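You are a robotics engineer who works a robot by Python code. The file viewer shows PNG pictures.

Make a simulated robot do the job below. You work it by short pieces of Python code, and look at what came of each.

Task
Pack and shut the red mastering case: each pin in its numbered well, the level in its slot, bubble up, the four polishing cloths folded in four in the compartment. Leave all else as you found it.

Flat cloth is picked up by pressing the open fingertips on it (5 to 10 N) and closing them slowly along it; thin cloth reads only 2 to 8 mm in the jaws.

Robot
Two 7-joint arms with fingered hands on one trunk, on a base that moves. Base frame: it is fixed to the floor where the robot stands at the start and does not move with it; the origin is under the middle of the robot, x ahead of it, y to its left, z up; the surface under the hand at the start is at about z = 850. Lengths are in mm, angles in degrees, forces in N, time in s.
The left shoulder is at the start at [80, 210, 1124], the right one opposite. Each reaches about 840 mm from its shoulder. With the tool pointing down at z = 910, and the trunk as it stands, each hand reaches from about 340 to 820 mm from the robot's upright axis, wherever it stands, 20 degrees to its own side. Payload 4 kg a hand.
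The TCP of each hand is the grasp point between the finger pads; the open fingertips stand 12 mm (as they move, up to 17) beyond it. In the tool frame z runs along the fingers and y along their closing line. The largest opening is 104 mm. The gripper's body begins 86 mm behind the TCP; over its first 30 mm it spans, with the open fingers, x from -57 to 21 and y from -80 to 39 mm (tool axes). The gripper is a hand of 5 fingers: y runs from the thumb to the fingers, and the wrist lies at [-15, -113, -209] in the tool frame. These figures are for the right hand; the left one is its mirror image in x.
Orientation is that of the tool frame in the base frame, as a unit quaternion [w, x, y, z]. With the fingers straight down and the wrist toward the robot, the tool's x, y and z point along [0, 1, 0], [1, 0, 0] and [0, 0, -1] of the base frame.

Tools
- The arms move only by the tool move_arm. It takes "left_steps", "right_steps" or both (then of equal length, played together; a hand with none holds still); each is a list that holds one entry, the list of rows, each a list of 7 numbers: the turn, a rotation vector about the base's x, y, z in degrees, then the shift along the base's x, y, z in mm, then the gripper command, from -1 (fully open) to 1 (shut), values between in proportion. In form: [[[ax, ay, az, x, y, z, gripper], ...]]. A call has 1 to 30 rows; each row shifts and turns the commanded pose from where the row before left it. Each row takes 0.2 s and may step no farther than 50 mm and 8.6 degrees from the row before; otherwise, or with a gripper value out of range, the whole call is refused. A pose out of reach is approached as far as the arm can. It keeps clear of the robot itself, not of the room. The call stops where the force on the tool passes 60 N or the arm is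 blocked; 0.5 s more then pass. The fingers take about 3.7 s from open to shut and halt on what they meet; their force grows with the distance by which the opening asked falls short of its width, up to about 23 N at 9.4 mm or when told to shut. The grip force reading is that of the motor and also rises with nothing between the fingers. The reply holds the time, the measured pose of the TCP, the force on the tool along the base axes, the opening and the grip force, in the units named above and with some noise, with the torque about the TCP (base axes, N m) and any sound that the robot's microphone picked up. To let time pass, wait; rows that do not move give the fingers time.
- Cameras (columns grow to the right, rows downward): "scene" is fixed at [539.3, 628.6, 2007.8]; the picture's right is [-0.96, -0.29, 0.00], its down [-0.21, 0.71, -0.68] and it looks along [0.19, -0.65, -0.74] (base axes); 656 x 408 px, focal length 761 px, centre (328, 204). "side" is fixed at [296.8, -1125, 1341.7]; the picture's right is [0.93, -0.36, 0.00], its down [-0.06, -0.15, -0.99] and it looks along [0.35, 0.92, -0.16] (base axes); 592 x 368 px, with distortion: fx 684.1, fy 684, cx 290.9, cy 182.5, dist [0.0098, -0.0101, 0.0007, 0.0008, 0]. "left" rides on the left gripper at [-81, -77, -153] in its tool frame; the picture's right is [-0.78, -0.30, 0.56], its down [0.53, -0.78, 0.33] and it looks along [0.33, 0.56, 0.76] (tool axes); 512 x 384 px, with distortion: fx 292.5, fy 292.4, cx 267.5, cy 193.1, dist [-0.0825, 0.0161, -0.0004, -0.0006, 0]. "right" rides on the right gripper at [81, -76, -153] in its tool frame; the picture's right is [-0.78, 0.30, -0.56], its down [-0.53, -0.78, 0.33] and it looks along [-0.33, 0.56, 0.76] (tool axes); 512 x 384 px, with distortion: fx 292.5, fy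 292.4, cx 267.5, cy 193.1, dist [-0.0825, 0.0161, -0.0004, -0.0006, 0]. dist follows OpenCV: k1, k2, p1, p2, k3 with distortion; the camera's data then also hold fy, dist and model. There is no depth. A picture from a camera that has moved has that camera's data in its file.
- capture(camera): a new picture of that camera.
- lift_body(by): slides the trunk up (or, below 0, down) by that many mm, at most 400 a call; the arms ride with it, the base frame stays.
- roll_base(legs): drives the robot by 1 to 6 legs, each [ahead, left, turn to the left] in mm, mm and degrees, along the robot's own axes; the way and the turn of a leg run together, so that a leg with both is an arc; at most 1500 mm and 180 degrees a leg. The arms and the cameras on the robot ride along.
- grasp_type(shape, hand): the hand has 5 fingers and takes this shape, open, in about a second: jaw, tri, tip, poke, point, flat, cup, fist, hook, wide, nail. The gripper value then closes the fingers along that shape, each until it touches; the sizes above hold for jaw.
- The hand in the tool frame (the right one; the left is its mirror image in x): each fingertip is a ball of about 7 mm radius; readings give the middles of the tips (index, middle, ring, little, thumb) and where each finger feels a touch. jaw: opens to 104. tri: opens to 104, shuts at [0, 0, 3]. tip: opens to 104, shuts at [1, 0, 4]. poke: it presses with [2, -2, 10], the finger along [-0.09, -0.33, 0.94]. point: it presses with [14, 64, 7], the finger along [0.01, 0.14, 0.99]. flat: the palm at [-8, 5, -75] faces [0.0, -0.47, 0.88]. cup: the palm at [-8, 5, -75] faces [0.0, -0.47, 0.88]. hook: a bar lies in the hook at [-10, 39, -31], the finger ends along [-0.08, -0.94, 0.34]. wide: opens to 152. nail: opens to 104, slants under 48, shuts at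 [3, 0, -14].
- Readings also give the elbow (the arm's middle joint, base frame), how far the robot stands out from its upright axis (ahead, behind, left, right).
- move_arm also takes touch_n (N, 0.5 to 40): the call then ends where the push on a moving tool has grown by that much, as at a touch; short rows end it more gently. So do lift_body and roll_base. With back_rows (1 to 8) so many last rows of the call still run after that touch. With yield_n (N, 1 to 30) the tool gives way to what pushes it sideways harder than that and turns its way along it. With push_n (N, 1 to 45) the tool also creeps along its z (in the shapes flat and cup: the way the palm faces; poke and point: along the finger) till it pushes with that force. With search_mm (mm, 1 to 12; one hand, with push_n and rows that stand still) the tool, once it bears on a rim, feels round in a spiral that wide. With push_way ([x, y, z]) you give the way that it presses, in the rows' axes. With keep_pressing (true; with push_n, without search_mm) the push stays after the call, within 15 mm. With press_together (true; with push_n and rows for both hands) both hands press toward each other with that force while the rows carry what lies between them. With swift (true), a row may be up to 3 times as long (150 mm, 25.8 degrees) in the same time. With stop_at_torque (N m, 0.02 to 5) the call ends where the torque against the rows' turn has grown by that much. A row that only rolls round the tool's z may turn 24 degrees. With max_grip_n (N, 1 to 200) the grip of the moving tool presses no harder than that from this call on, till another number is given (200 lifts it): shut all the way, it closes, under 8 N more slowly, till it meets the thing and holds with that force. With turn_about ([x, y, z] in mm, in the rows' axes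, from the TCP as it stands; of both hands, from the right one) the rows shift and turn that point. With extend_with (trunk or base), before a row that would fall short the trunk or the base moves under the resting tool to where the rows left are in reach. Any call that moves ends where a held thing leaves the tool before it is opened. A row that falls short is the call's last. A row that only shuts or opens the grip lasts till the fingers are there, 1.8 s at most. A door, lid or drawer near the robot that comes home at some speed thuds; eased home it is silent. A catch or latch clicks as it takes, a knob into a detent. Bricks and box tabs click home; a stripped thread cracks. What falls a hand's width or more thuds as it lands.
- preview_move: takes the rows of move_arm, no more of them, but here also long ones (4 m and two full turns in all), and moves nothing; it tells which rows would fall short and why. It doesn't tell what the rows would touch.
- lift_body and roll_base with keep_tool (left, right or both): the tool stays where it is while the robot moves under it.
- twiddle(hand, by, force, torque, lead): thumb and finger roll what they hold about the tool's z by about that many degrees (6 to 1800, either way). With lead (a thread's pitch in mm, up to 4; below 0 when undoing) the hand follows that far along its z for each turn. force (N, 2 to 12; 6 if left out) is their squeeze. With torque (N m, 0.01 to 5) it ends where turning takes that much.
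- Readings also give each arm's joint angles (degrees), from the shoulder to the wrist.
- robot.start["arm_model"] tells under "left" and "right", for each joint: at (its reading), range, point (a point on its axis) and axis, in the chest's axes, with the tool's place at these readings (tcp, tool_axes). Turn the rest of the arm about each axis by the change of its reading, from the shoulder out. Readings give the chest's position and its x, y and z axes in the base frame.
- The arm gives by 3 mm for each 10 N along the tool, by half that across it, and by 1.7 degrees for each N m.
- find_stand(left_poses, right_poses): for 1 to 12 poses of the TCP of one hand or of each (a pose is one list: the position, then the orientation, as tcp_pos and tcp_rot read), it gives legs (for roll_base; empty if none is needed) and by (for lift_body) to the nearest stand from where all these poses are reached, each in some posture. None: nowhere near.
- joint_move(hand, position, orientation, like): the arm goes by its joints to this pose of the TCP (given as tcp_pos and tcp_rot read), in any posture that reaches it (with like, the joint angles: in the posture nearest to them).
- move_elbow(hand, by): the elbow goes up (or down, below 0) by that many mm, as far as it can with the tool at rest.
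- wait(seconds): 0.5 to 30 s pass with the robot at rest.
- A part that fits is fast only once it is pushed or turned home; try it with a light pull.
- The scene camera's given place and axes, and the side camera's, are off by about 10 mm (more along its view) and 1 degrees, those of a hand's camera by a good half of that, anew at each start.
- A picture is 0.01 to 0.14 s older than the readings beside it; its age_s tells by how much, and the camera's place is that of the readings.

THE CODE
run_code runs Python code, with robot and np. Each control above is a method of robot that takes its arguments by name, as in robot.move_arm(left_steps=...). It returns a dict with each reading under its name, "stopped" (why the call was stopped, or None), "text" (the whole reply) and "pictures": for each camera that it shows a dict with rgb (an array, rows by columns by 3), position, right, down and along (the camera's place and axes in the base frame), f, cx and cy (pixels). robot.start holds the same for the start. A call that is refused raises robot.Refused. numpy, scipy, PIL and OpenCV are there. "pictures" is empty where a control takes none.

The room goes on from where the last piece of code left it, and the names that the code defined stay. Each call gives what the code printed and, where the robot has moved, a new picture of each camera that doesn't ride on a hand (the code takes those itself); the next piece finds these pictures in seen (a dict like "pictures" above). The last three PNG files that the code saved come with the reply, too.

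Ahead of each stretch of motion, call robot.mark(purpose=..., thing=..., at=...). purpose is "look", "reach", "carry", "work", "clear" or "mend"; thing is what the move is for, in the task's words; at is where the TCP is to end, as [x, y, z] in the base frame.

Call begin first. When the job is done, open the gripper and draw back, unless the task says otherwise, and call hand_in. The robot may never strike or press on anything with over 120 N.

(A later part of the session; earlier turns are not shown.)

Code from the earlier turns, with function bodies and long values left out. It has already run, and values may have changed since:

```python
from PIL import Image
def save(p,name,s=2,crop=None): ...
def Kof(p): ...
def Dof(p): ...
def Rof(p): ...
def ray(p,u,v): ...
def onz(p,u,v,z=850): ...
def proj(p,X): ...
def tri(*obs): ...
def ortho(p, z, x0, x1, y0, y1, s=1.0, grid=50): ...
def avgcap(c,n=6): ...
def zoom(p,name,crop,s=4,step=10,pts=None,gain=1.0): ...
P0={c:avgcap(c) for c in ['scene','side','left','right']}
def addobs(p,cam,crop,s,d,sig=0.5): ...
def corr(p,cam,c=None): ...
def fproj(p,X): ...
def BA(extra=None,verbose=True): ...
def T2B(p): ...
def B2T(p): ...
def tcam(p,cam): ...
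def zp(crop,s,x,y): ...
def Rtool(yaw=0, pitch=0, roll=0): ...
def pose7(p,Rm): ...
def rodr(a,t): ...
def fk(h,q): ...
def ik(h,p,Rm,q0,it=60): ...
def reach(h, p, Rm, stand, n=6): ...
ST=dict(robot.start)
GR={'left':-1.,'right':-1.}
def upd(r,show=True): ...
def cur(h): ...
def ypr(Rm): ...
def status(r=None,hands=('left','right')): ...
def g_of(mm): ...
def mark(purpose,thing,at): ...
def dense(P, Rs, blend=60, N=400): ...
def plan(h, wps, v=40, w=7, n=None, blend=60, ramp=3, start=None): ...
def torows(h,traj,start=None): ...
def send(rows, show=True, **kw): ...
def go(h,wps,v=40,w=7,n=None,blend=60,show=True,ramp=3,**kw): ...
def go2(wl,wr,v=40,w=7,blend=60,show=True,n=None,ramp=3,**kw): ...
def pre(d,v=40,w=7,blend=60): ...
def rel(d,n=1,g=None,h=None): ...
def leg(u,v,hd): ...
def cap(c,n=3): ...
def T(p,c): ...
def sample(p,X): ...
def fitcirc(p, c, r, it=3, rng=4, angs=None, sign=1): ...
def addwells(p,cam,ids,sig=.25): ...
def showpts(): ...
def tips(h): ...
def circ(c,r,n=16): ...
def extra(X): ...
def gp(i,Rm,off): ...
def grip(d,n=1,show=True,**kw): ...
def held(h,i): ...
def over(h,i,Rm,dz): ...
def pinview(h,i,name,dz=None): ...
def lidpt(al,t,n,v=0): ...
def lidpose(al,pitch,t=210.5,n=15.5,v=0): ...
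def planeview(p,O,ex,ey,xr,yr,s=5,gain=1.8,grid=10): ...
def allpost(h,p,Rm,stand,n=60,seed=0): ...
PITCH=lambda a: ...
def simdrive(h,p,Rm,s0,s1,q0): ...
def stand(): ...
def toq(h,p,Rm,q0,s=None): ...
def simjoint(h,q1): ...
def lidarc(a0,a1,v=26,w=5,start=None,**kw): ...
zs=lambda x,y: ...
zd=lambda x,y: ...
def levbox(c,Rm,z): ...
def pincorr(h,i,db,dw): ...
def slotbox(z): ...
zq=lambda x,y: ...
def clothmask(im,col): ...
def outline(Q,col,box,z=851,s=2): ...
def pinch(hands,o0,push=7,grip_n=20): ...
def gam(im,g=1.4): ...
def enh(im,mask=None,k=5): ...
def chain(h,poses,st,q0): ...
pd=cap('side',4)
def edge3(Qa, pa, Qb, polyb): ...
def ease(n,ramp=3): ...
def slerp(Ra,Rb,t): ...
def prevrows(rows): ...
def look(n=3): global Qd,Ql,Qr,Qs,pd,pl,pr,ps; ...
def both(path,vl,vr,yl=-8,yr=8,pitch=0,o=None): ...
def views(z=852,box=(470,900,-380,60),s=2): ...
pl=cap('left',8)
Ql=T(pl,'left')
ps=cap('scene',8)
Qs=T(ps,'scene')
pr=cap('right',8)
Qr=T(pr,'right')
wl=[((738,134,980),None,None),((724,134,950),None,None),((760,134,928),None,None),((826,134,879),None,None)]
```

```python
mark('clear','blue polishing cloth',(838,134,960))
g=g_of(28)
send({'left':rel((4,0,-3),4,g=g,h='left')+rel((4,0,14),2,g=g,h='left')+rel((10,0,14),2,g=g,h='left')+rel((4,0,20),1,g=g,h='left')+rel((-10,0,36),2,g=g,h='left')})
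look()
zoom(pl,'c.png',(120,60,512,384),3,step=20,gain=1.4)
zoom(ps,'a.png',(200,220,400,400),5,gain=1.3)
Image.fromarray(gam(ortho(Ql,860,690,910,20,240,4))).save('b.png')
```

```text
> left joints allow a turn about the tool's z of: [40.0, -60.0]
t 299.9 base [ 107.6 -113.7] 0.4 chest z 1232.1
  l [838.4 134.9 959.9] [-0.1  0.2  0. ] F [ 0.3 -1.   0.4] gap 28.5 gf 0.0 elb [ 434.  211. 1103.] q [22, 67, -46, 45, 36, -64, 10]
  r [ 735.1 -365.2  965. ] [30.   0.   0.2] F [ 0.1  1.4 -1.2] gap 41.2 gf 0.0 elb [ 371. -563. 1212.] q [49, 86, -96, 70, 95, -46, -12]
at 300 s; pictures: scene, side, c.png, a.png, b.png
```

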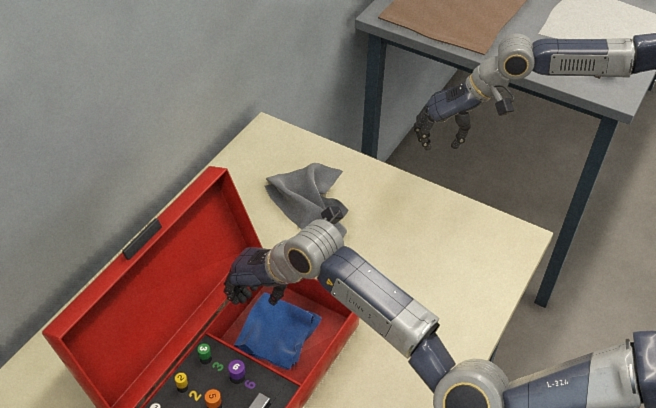

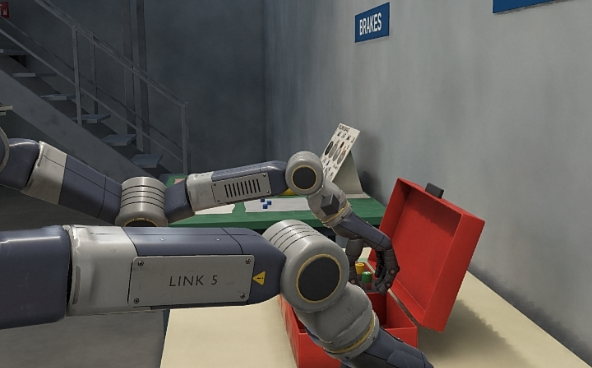

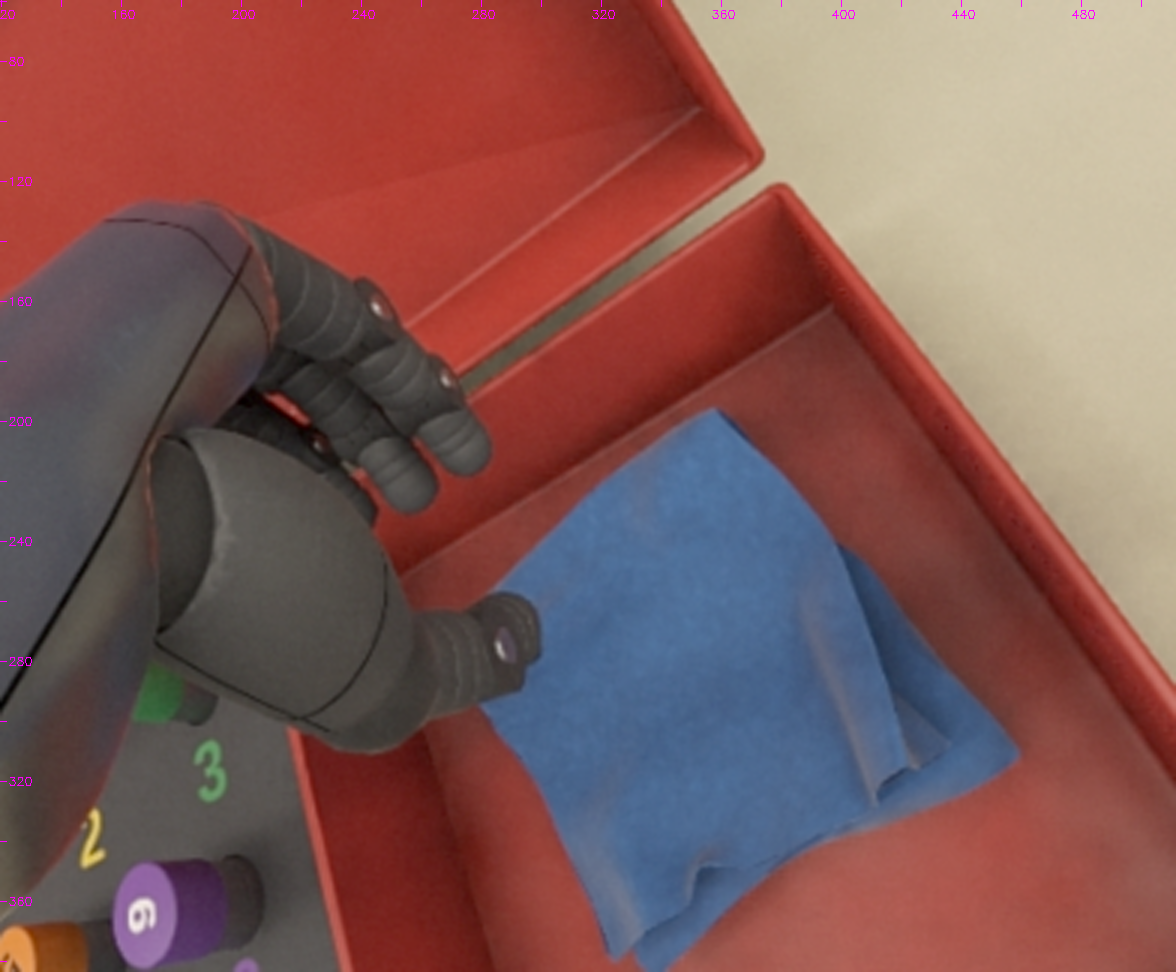

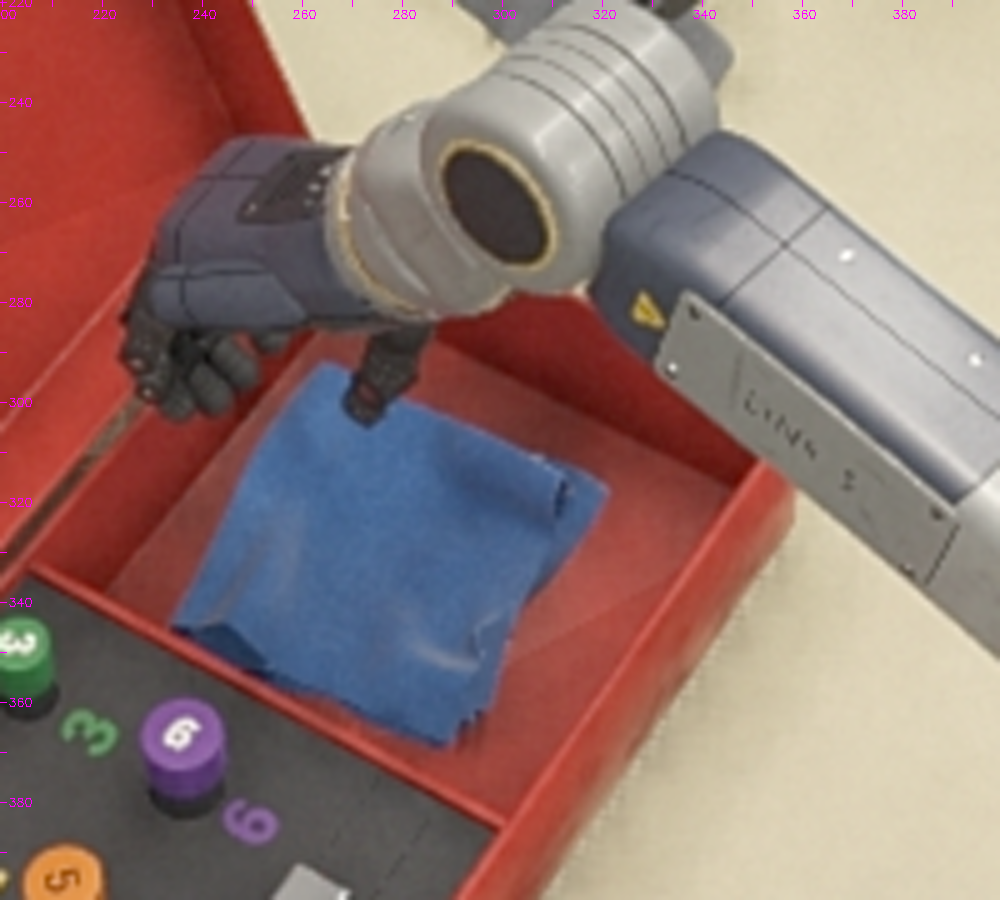

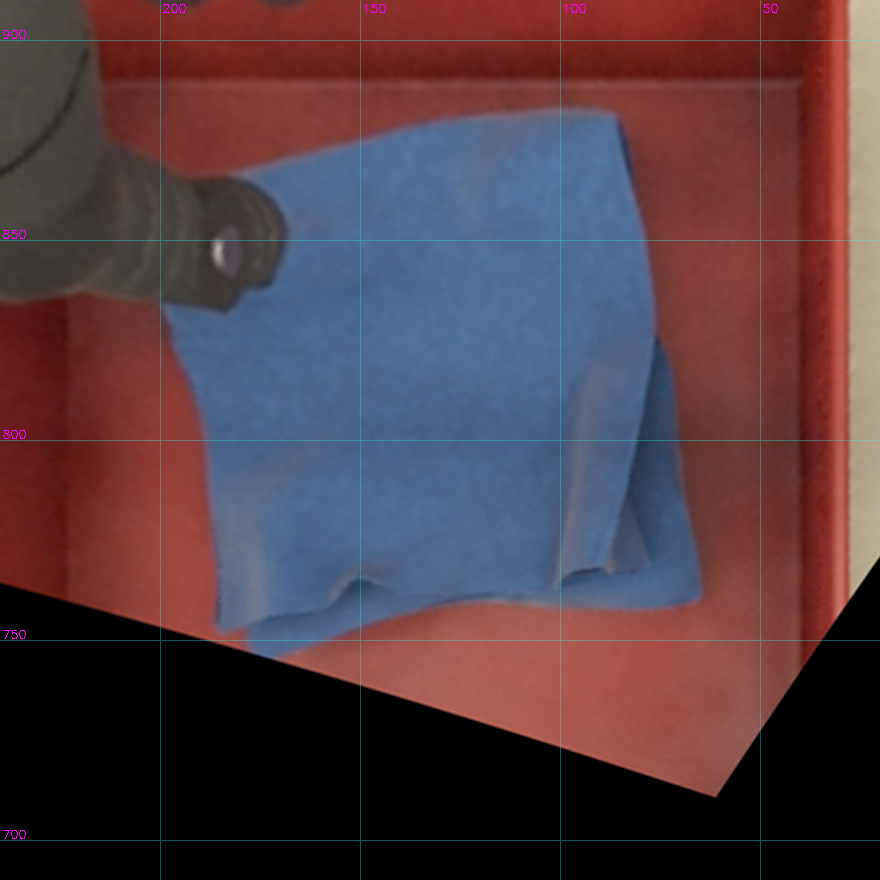

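```python
look(8)
print(proj(Qr,[(828,-82,852),(925,-292,852),(1050,-185,852),(860,-205,852)]),proj(Ql,[(828,-82,852),(925,-292,852),(1050,-185,852),(860,-205,852)]))
zoom(pr,'b.png',(130,0,330,150),6,gain=1.2)
zoom(P0['scene'] if 'scene' in P0 else ps,'a.png',(255,150,360,260),9,gain=1.2)
zoom(pl,'c.png',(400,0,512,150),6,gain=1.2)
```

```text
[[144.3  15.9]
 [288.2 141.5]
 [299.8  64.1]
 [218.3  96.8]] [[ 591.   132.2]
 [ 932.1 -227.2]
 [ 500.7  -62.2]
 [ 783.3  -24.9]]
at 300 s; pictures: b.png, a.png, c.png
```

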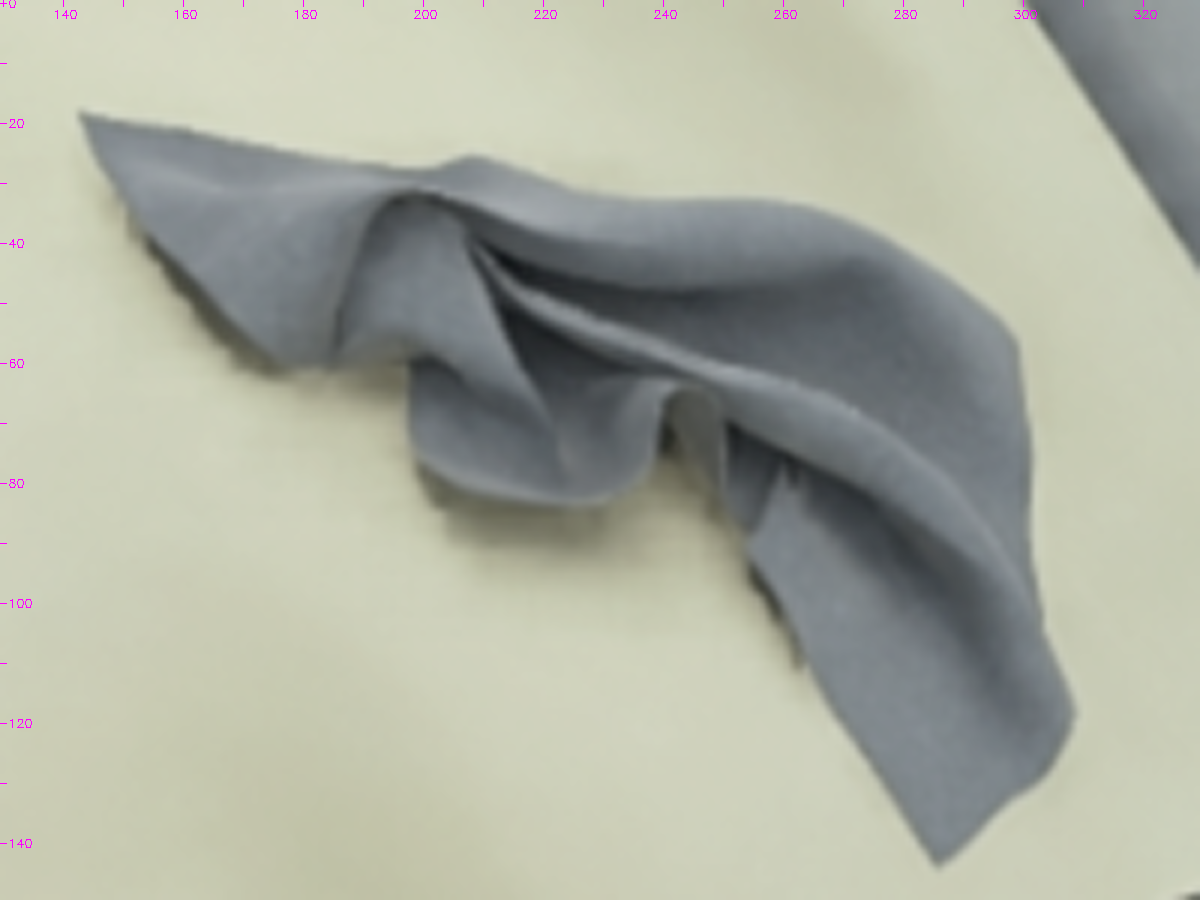

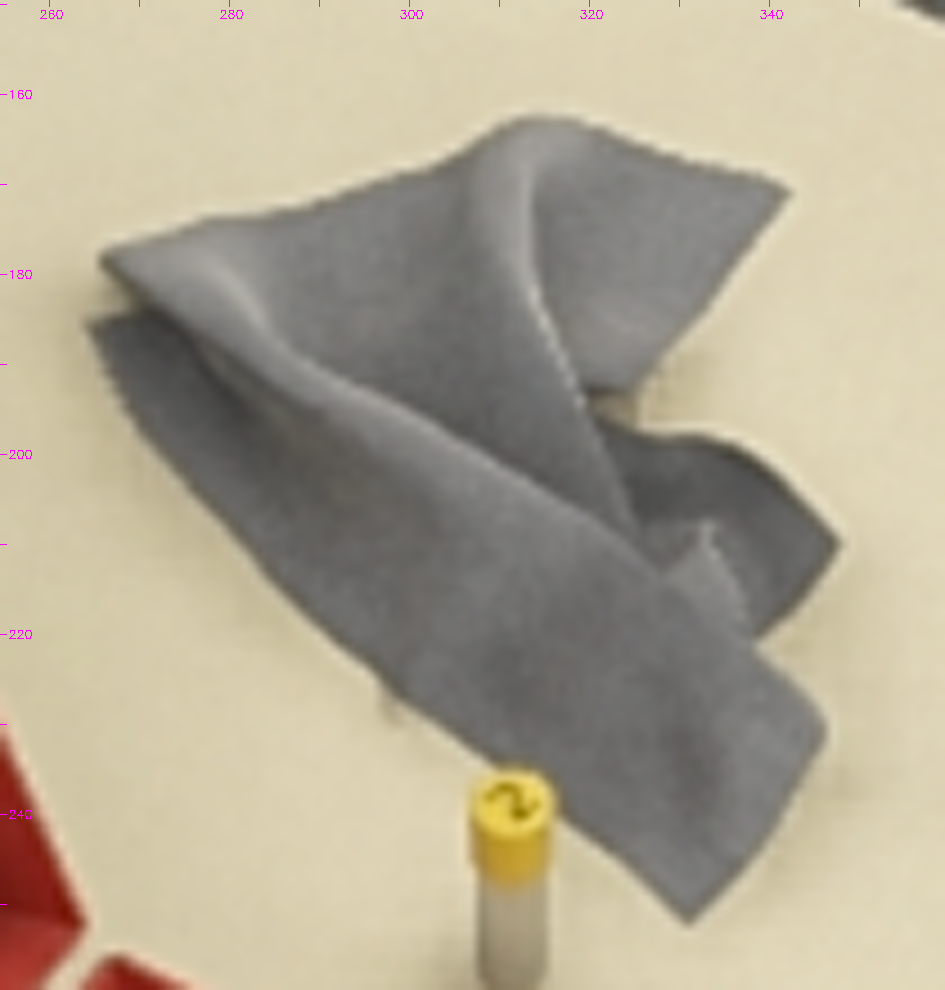

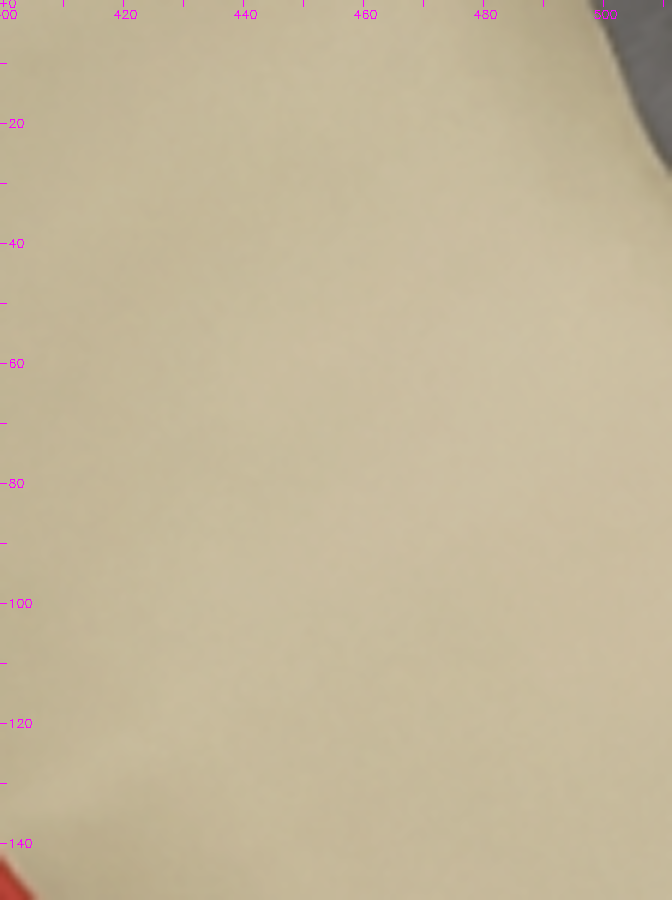

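```python
Q0=T(P0['scene'],'scene')
print('A',tri((Qr,142.5,18),(Q0,331,252)),'B',tri((Qr,286,144),(Q0,342.5,171)))
ne=[(331,252),(339,242),(346,232),(345,227),(338,221)]
for p in [(150,33),(160,44),(170,55),(177,61),(186,60)]: print(edge3(Qr,p,Q0,ne))
le=[(331,252),(320,241),(310,234),(298,226),(285,214),(270,197),(264,186)]
for p in [(160,21),(180,25),(200,28)]: print(edge3(Qr,p,Q0,le))
print('D?',tri((Qr,200,77),(Q0,347.5,210)))
Image.fromarray(gam(ortho(Q0,853,800,1070,-310,-60,3.5),1.2)).save('a.png')
chain('left',[((850,-108,866),Rtool(-8,0.5)),((700,-85,1075),Rtool(-15,10))],stand(),ST['left_joint angles'])
pre({'left':[((835,60,985),Rtool(-4,0),36),((850,-95,950),Rtool(-8,0.5),36),((850,-108,870),Rtool(-8,0.5),36)]})
```

```text
A (array([826.7, -82.5, 849.6]), [0.6, 0.6]) B (array([ 923.5, -293.1,  847.5]), [0.0, 0.0])
(np.float64(0.020562872951867064), array([831.3, -96. , 839.6]), array([332.6, 249.9]))
(np.float64(0.0431799202250686), array([ 826.7, -122.2,  851.2]), array([341.3, 238.7]))
(np.float64(0.048323973517260845), array([ 827.7, -141.5,  855.3]), array([345.8, 230.8]))
(np.float64(0.044482935878772646), array([ 833.4, -149.1,  853.2]), array([345.2, 228. ]))
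(np.float64(0.045486702489980206), array([ 843.2, -151.9,  856.4]), array([341.8, 224.2]))
(np.float64(0.08359314758406466), array([845.6, -89.2, 850.6]), array([324.8, 245.8]))
(np.float64(0.06960065408849501), array([870. , -96.8, 850.5]), array([316.4, 238.5]))
(np.float64(0.15792257159343995), array([ 898.9, -102.6,  849.6]), array([305.7, 231.1]))
D? (array([ 845. , -182.1,  865.4]), [3.8, 3.8])
    l [ 850 -108  866] [-8.   0.5 -0. ] err 0.1 q [-16.  73. -47.   4.  35. -40.  17.] elb [ 464.   34. 1133.]
    l [ 700  -85 1075] [-15.  10.  -0.] err 0.2 q [ 14.  63. -52.  90.  29. -85.  33.] elb [ 438.  179. 1086.]
11 rows: every row is in reach
left fingertips at the last pose, as now bent (base frame): [[812.0, -333.0, 866.0], [819.0, -317.0, 866.0], [825.0, -302.0, 869.0], [834.0, -289.0, 882.0], [775.0, -311.0, 867.0]]
at 300 s; pictures: scene, side, a.png
```

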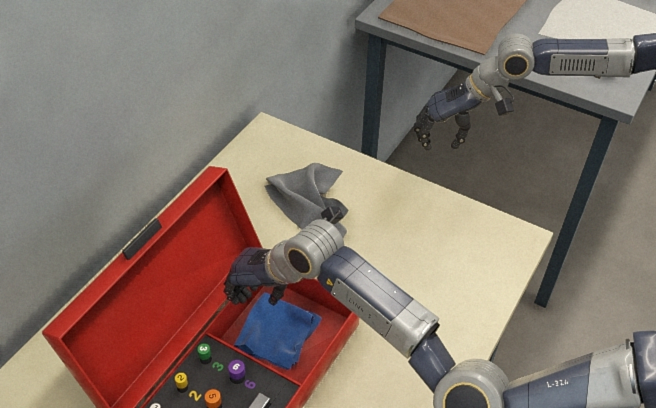

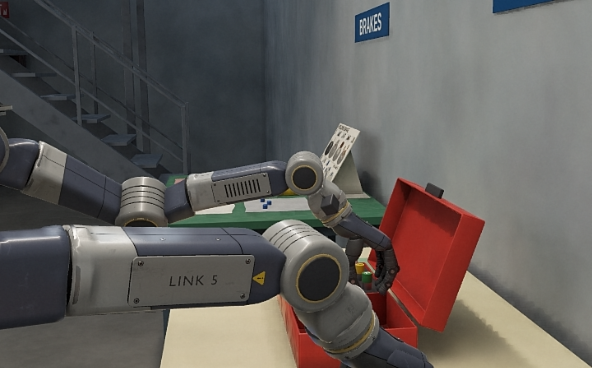

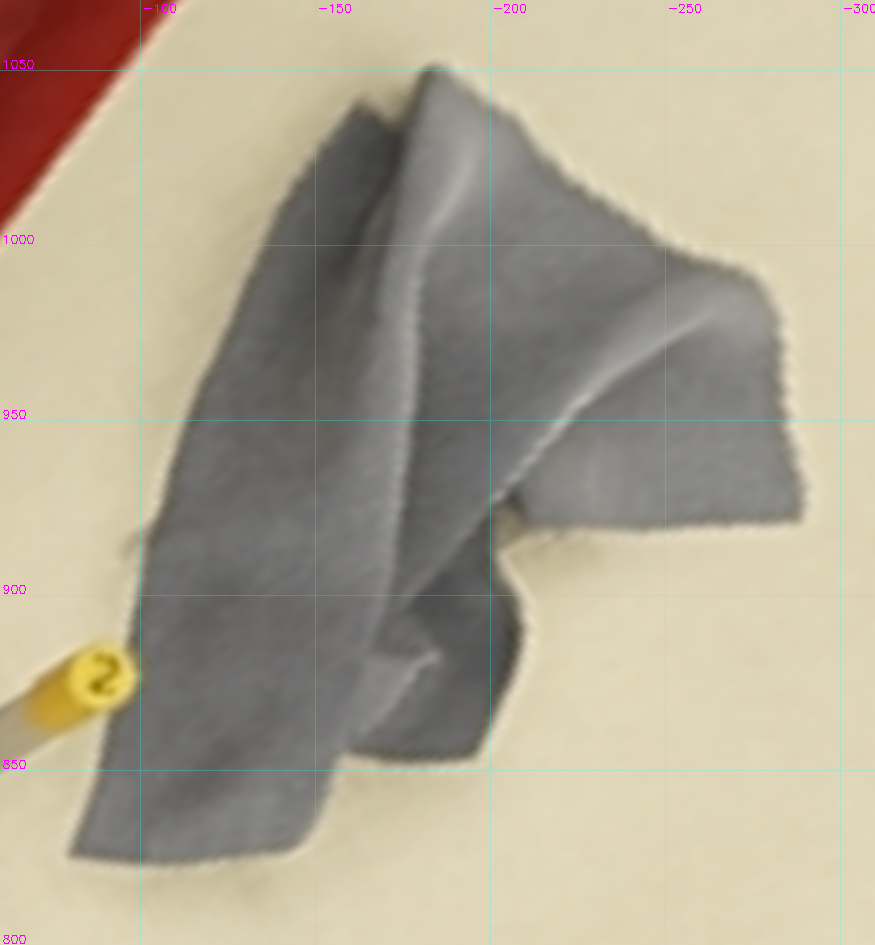

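```python
Rq=Rtool(-12,0.5)
mark('reach','grey polishing cloth',(855,-108,910))
go('left',[((822,70,985),Rtool(-4,0),36),((800,-70,965),Rq,36),((795,-104,935),Rq,36)],v=35)
upd(robot.roll_base(legs=[leg(170,-114,0)]))
look()
Image.fromarray(gam(ortho(Ql,853,780,1000,-260,-40,4),1.2)).save('a.png')
Image.fromarray(gam(ortho(Qr,853,780,1000,-260,-40,4),1.2)).save('b.png')
```

```text
> left joints allow a turn about the tool's z of: [60.0, -60.0]
t 303.3 base [ 107.6 -113.7] 0.4 chest z 1231.0
  l [ 794.9 -103.9  934.6] [-11.8   0.1  -0.1] F [-0.7 -0.1  1.2] gap 35.6 gf 0.1 elb [ 452.  120. 1090.] q [1, 64, -52, 50, 30, -64, 27]
  r [ 735.2 -365.8  964.9] [30.   0.   0.2] F [ 0.2  1.3 -1.1] gap 41.2 gf 0.1 elb [ 371. -563. 1211.] q [49, 86, -96, 70, 95, -47, -12]
t 305.0 base [ 172.6 -112.8] 0.1 chest z 1231.0
  l [ 857.  -110.   935.1] [-12.1   0.1  -0.1] F [-0.1 -1.2  1.8] gap 35.6 gf 0.0 elb [ 516.  117. 1090.] q [1, 64, -52, 50, 30, -64, 27]
  r [ 796.  -370.4  965. ] [29.6  0.   0.2] F [0.6 0.4 0.7] gap 41.2 gf 0.1 elb [ 430. -565. 1211.] q [49, 86, -96, 70, 95, -47, -12]
at 305 s; pictures: scene, side, a.png, b.png
```

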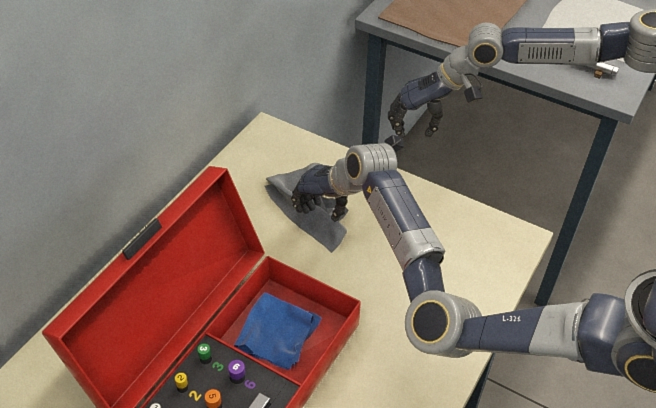

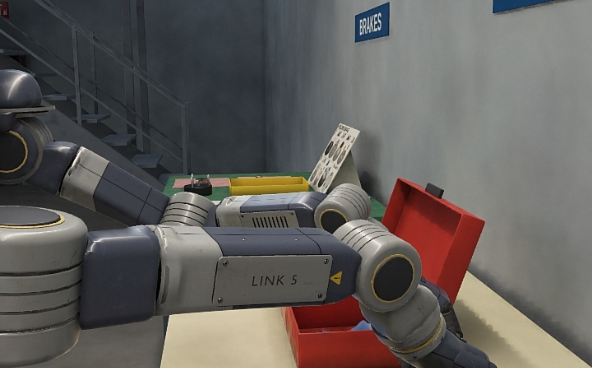

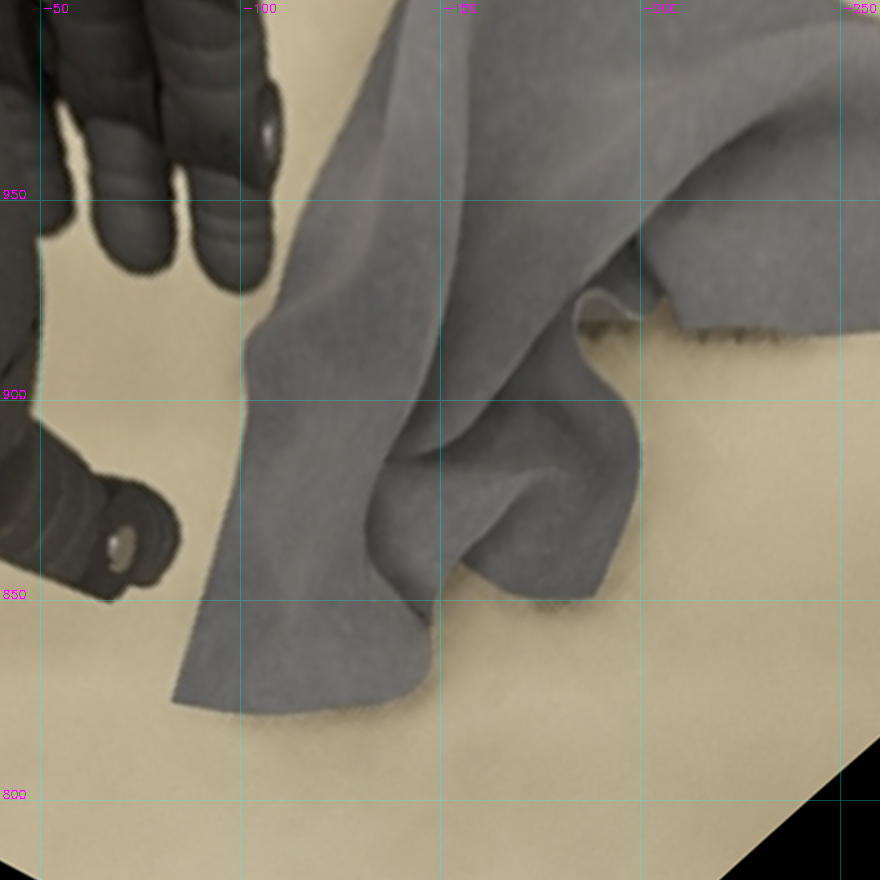

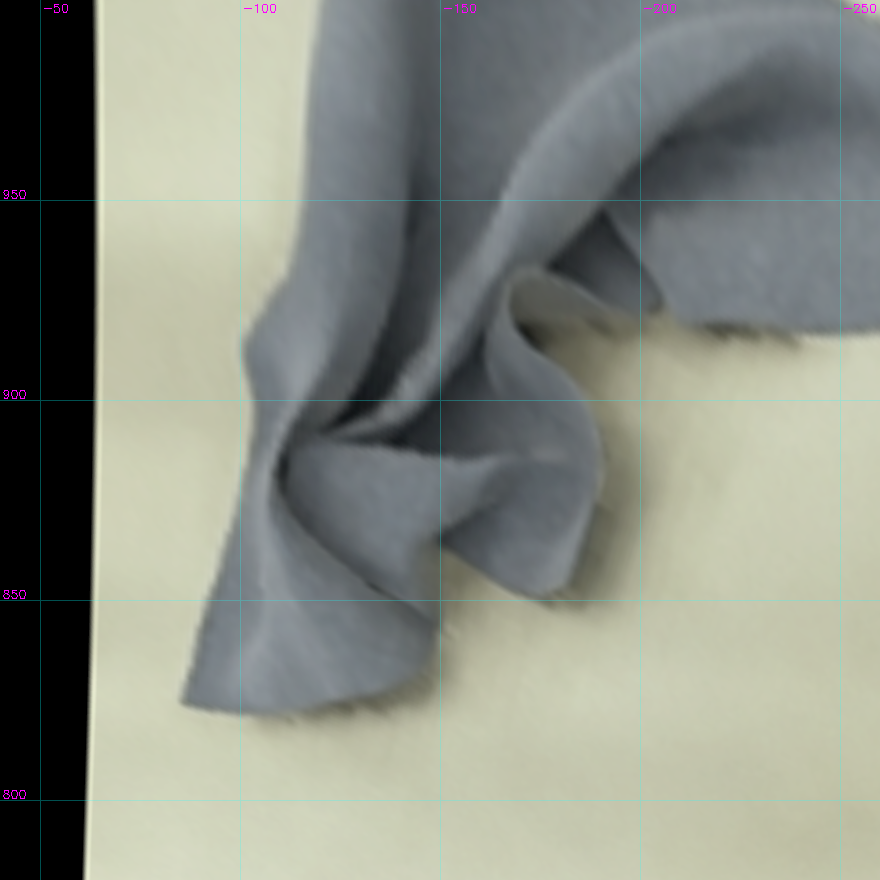

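```python
go('left',[((853,-106,866),Rq,36)],v=20)
mark('work','grey polishing cloth',(853,-106,860))
send({'left':[[0]*6+[GR['left']]]*6},push_n=8)
pinch(['left'],36,push=8,grip_n=15)
look()
zoom(pl,'c.png',(180,120,420,340),4,step=20,gain=1.4)
zoom(pr,'b.png',(0,0,330,220),3,step=20,gain=1.4)
```

```text
> left joints allow a turn about the tool's z of: [50.0, -60.0]
t 306.6 base [ 172.4 -112.8] 0.1 chest z 1231.0
  l [ 852.6 -105.8  866.1] [-12.1   0.6   0.1] F [-0.   0.9  2.3] gap 35.6 gf 0.1 elb [ 499.  116. 1062.] q [1, 58, -53, 46, 26, -55, 28]
  r [ 795.9 -370.4  964.8] [29.6  0.   0.2] F [0.8 1.1 0.7] gap 41.2 gf 0.0 elb [ 430. -565. 1211.] q [49, 86, -96, 70, 95, -47, -12]
  > left joints allow a turn about the tool's z of: [50.0, -50.0]
t 308.1 base [ 172.4 -112.8] 0.1 chest z 1231.1
  l [ 853.7 -106.1  862.3] [-12.1   1.    0.1] F [-0.2  0.1  8.9] gap 35.9 gf 0.1 elb [ 499.  113. 1061.] q [1, 58, -53, 45, 26, -54, 28]
  r [ 795.4 -370.4  965.1] [29.6  0.   0.2] F [0.7 0.9 0.7] gap 41.2 gf 0.0 elb [ 430. -565. 1211.] q [49, 86, -96, 70, 95, -47, -12]
  > left joints allow a turn about the tool's z of: [50.0, -50.0]
t 311.0 base [ 172.4 -112.8] 0.1 chest z 1231.1
  l [ 854.8 -105.9  861.2] [-12.1   1.2  -0.1] F [2.3 1.1 8.9] gap 7.8 gf 14.7 elb [ 499.  113. 1061.] q [0, 58, -53, 45, 26, -54, 27]
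  r [ 795.6 -370.2  965.1] [29.6  0.   0.2] F [-0.4  1.8  1. ] gap 41.2 gf 0.0 elb [ 431. -565. 1211.] q [49, 86, -96, 70, 95, -47, -12]
at 311 s; pictures: scene, side, c.png, b.png
```

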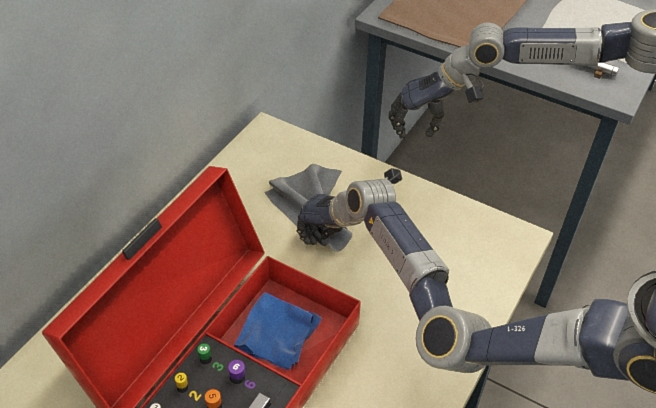

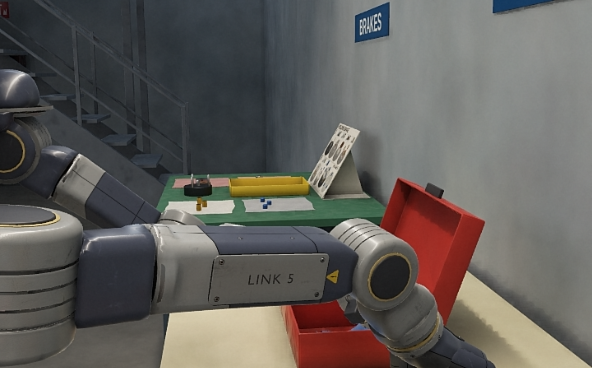

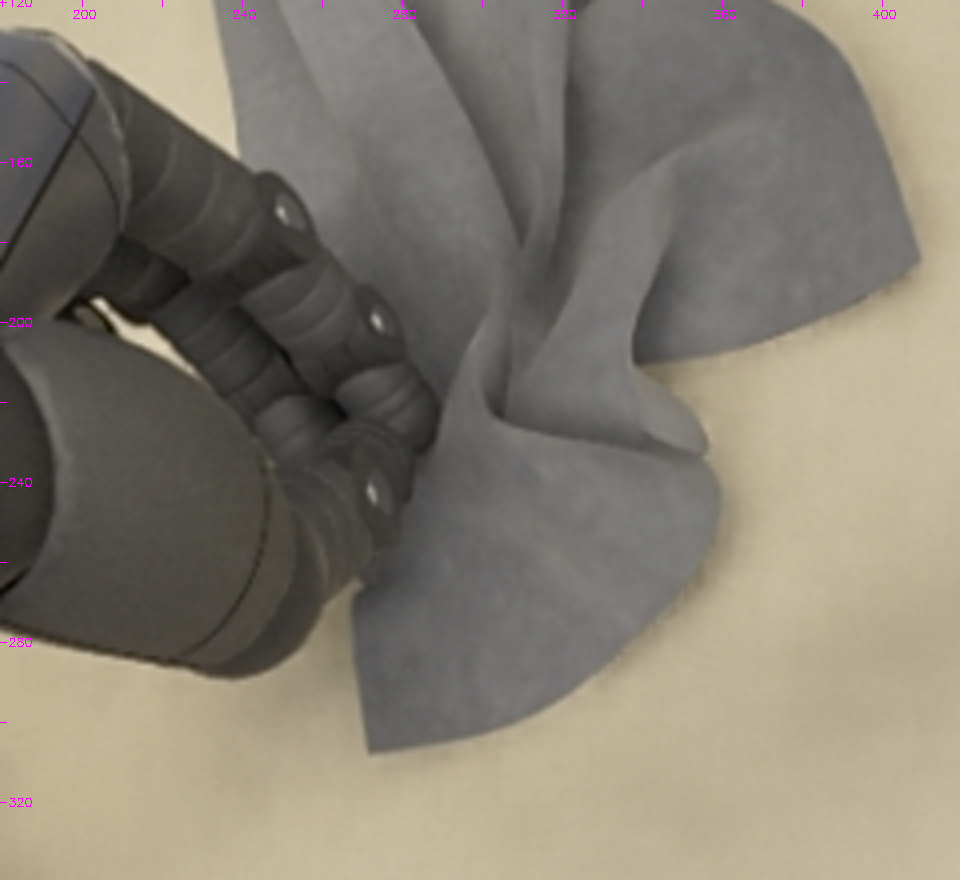

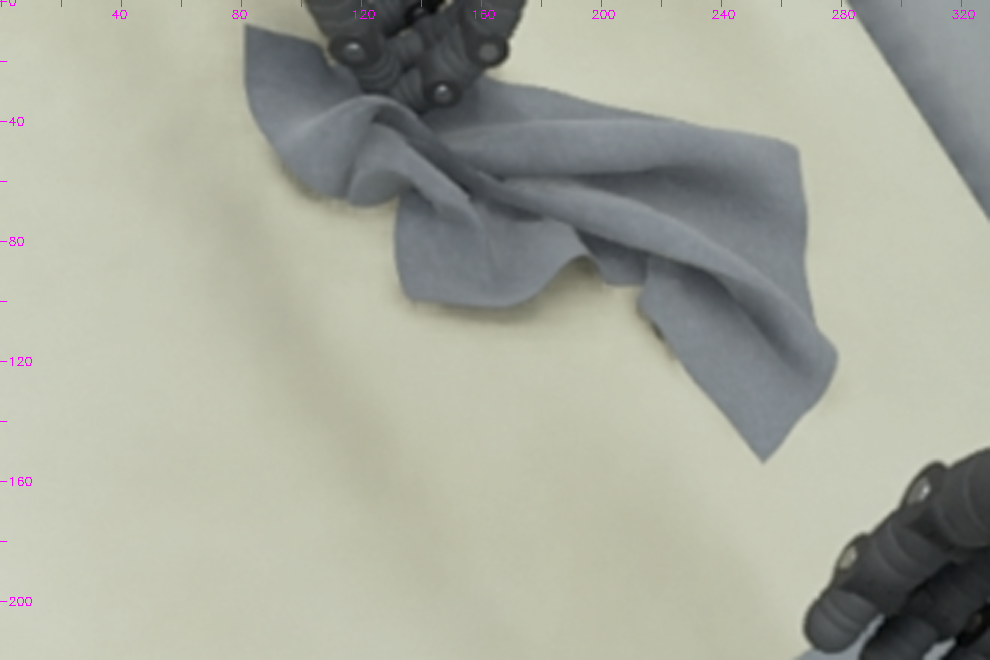

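```python
print({k:v for k,v in ST.items() if 'left' in k and ('touch' in k or 'feel' in k or 'tips' in k)}, [k for k in ST])
send({'left':rel((0,0,16),3,h='left')})
look()
zoom(pl,'c.png',(180,120,420,340),4,step=20,gain=1.4)
Image.fromarray(gam(ortho(Ql,853,780,1000,-260,-40,4),1.2)).save('a.png')
Image.fromarray(gam(ortho(Qr,853,780,1000,-260,-40,4),1.2)).save('b.png')
```

```text
{'left_fingertips': [[-5.3, 7.9, 1.6], [11.5, 8.6, 2.9], [27.4, 7.2, 0.4], [42.0, 8.4, -12.4], [1.5, 0.6, -2.0]], 'left_touch': [None, None, None, None, [-3.4, -27.0, 12.2]]} ['stopped', 'text', 'clock', 'left_tcp_pos', 'left_tcp_rot', 'left_contact_force', 'left_ft_torque', 'left_finger_gap', 'left_gripper_force', 'left_shape', 'left_fingertips', 'left_joint angles', 'left_elbow', 'right_tcp_pos', 'right_tcp_rot', 'right_contact_force', 'right_ft_torque', 'right_finger_gap', 'right_gripper_force', 'right_shape', 'right_fingertips', 'right_joint angles', 'right_elbow', 'trunk travel left (down, up)', 'robot x, y, heading', 'stands out', 'chest position', 'chest axes', 'pictures', 'arm_model', "left joints allow a turn about the tool's z of", "right joints allow a turn about the tool's z of", 'left_mean force', 'left_touch', 'right_mean force', 'right_touch', 'stopped in row 10 (left hand)', 'stopped in row 6 (right hand)', 'stopped in row 9 (left hand)', 'stopped in row 9 (right hand)', 'stopped in row 10 (right hand)', 'stopped in row 5 (left hand)', 'stopped in row 6 (left hand)', 'stopped in row 5 (right hand)']
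STOPPED: stopped in row 2 (left hand): the held thing left the tool; the commanded pose is now the measured one
  > left joints allow a turn about the tool's z of: [50.0, -60.0]
  > stopped in row 2 (left hand): the held thing left the tool; the commanded pose is now the measured one
t 311.9 base [ 172.4 -112.8] 0.1 chest z 1231.0
  l [ 852.7 -106.1  865.2] [-12.1   0.4  -0.1] F [-0.5  0.4  0.8] gap 0.0 gf 0.1 elb [ 500.  114. 1062.] q [1, 58, -53, 46, 26, -55, 27]
  r [ 795.9 -370.4  965. ] [29.6  0.   0.2] F [-0.1  1.3  1.1] gap 41.2 gf 0.0 elb [ 430. -565. 1211.] q [49, 86, -96, 70, 95, -47, -12]
at 312 s; pictures: scene, side, c.png, a.png, b.png
```

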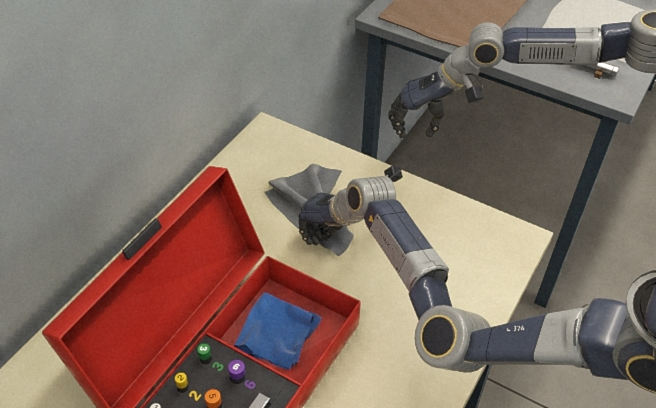

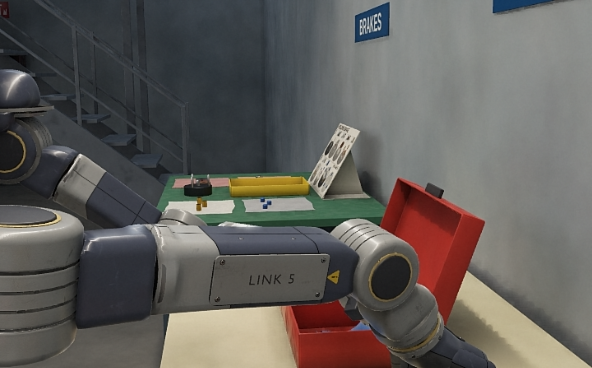

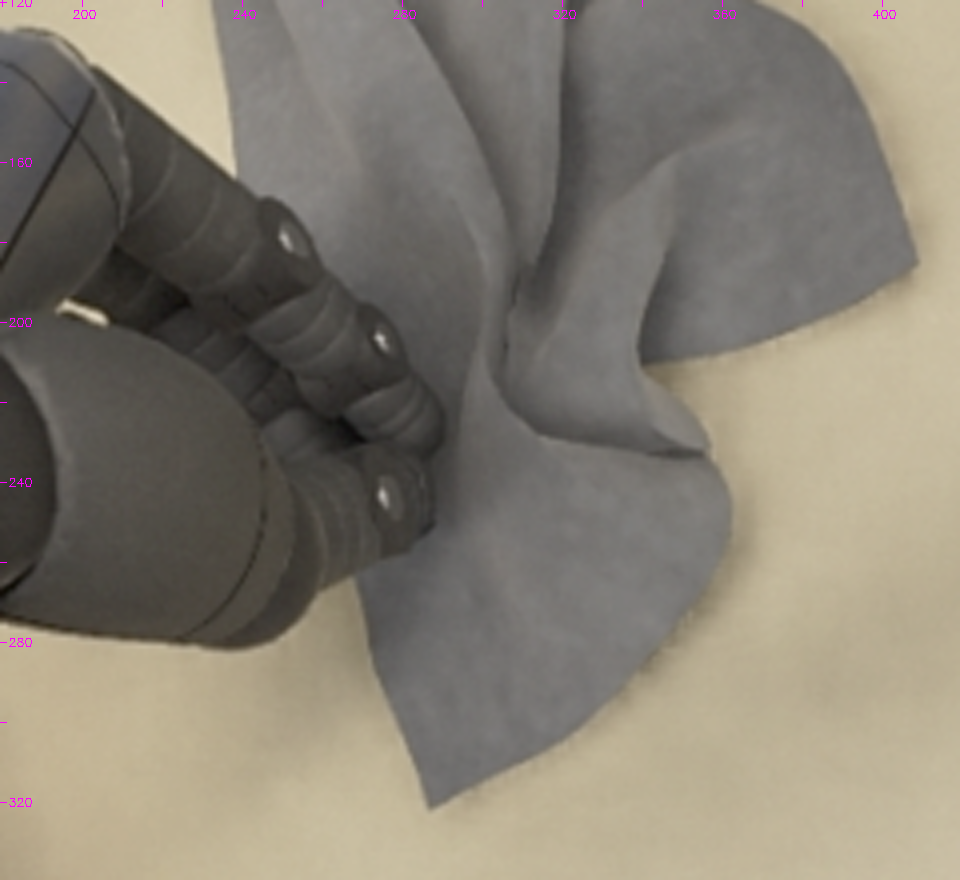

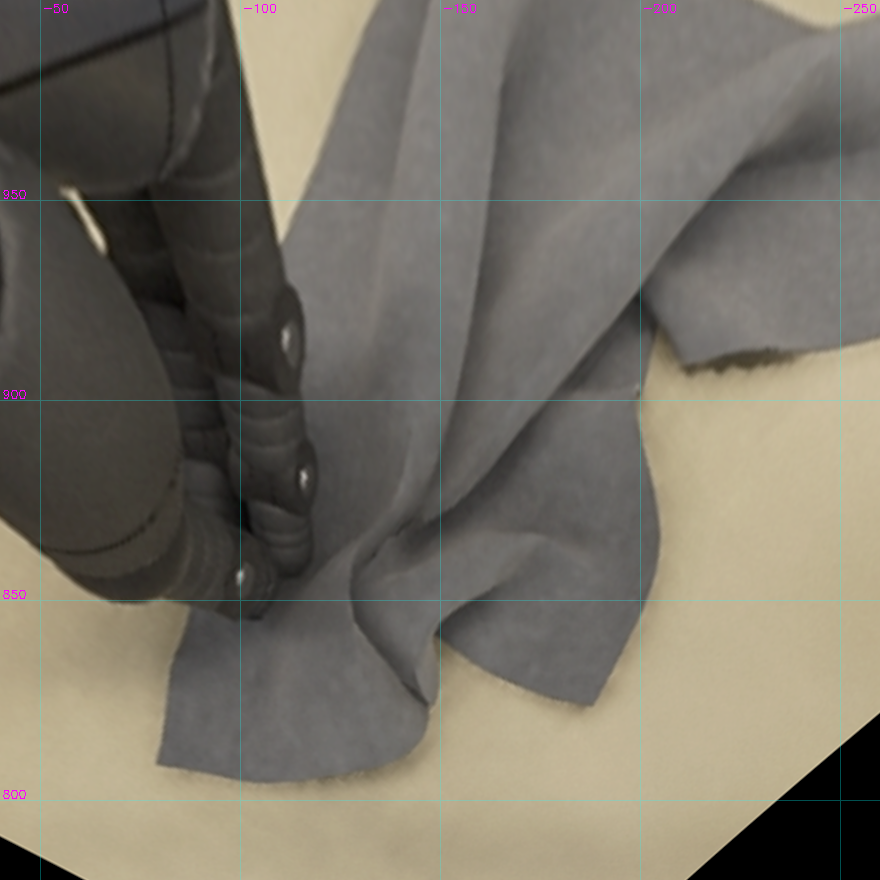

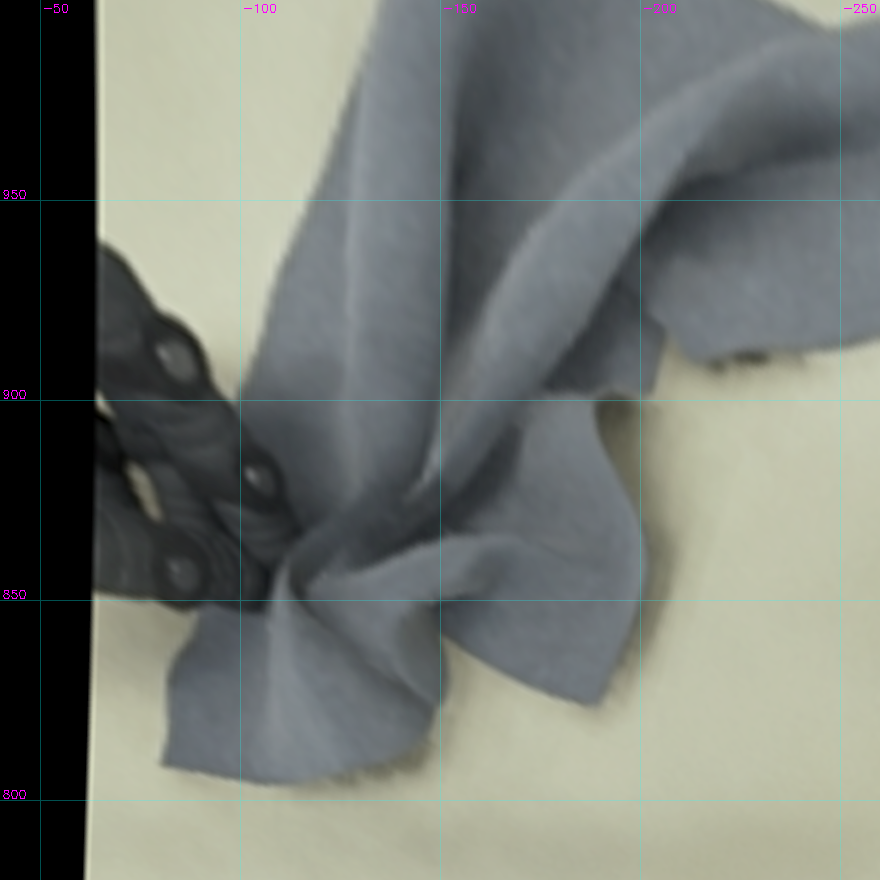

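```python
Rq=Rtool(-25,0.5)
wl=[((845,-100,915),None,40),((780,-30,975),None,40),((700,30,985),Rtool(-12,0,0),40)]
wr=[((810,-320,960),Rtool(15,0),38),((848,-200,925),Rq,38),((852,-186,895),Rq,38)]
chain('right',[((852,-186,862),Rq)],stand(),ST['right_joint angles'])
pre({'left':wl,'right':wr},v=25)
```

```text
r [ 852 -186  862] [-25.    0.5   0. ] err 0.0 q [   2.   77. -106.   43.   53.  -61.   84.] elb [ 545. -355. 1172.]
14 rows: every row is in reach
left fingertips at the last pose, as now bent (base frame): [[688.0, -156.0, 980.0], [695.0, -141.0, 981.0], [697.0, -124.0, 985.0], [706.0, -110.0, 997.0], [681.0, -145.0, 982.0]]
right fingertips at the last pose, as now bent (base frame): [[802.0, -407.0, 892.0], [792.0, -421.0, 892.0], [781.0, -432.0, 896.0], [773.0, -447.0, 909.0], [756.0, -377.0, 892.0]]
at 312 s; pictures: scene, side
```

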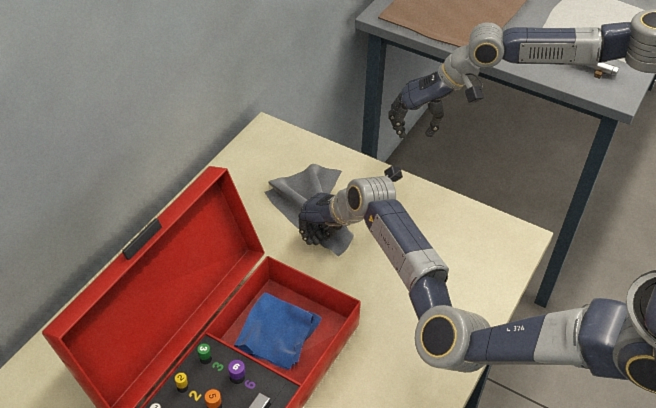

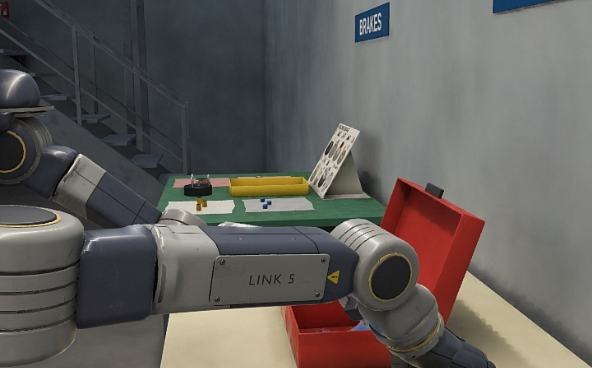

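```python
wl[0]=((848,-102,905),None,None)
mark('mend','grey polishing cloth',(852,-186,895))
go2(wl,wr,v=25)
look()
Image.fromarray(gam(ortho(Qr,853,780,1000,-280,-60,4),1.2)).save('b.png')
Image.fromarray(gam(ortho(Ql,853,780,1000,-280,-60,4),1.2)).save('a.png')
zoom(pr,'c.png',(80,80,400,384),3,step=20,gain=1.3)
```

```text
> left joints allow a turn about the tool's z of: [180.0, -50.0]
  > right joints allow a turn about the tool's z of: [40.0, -100.0]
t 316.0 base [ 172.4 -112.8] 0.1 chest z 1230.8
  l [700.6  30.3 984.8] [-12.1  -0.1  -0.2] F [0.1 0.4 1.6] gap 40.2 gf 0.0 elb [ 410.  226. 1011.] q [35, 45, -53, 103, 29, -91, 21]
  r [ 852.1 -186.2  896. ] [-24.8   0.5  -0.1] F [ 0.3 -0.  -0.7] gap 39.3 gf 0.0 elb [ 547. -363. 1203.] q [4, 84, -109, 48, 58, -63, 85]
at 316 s; pictures: scene, side, b.png, a.png, c.png
```

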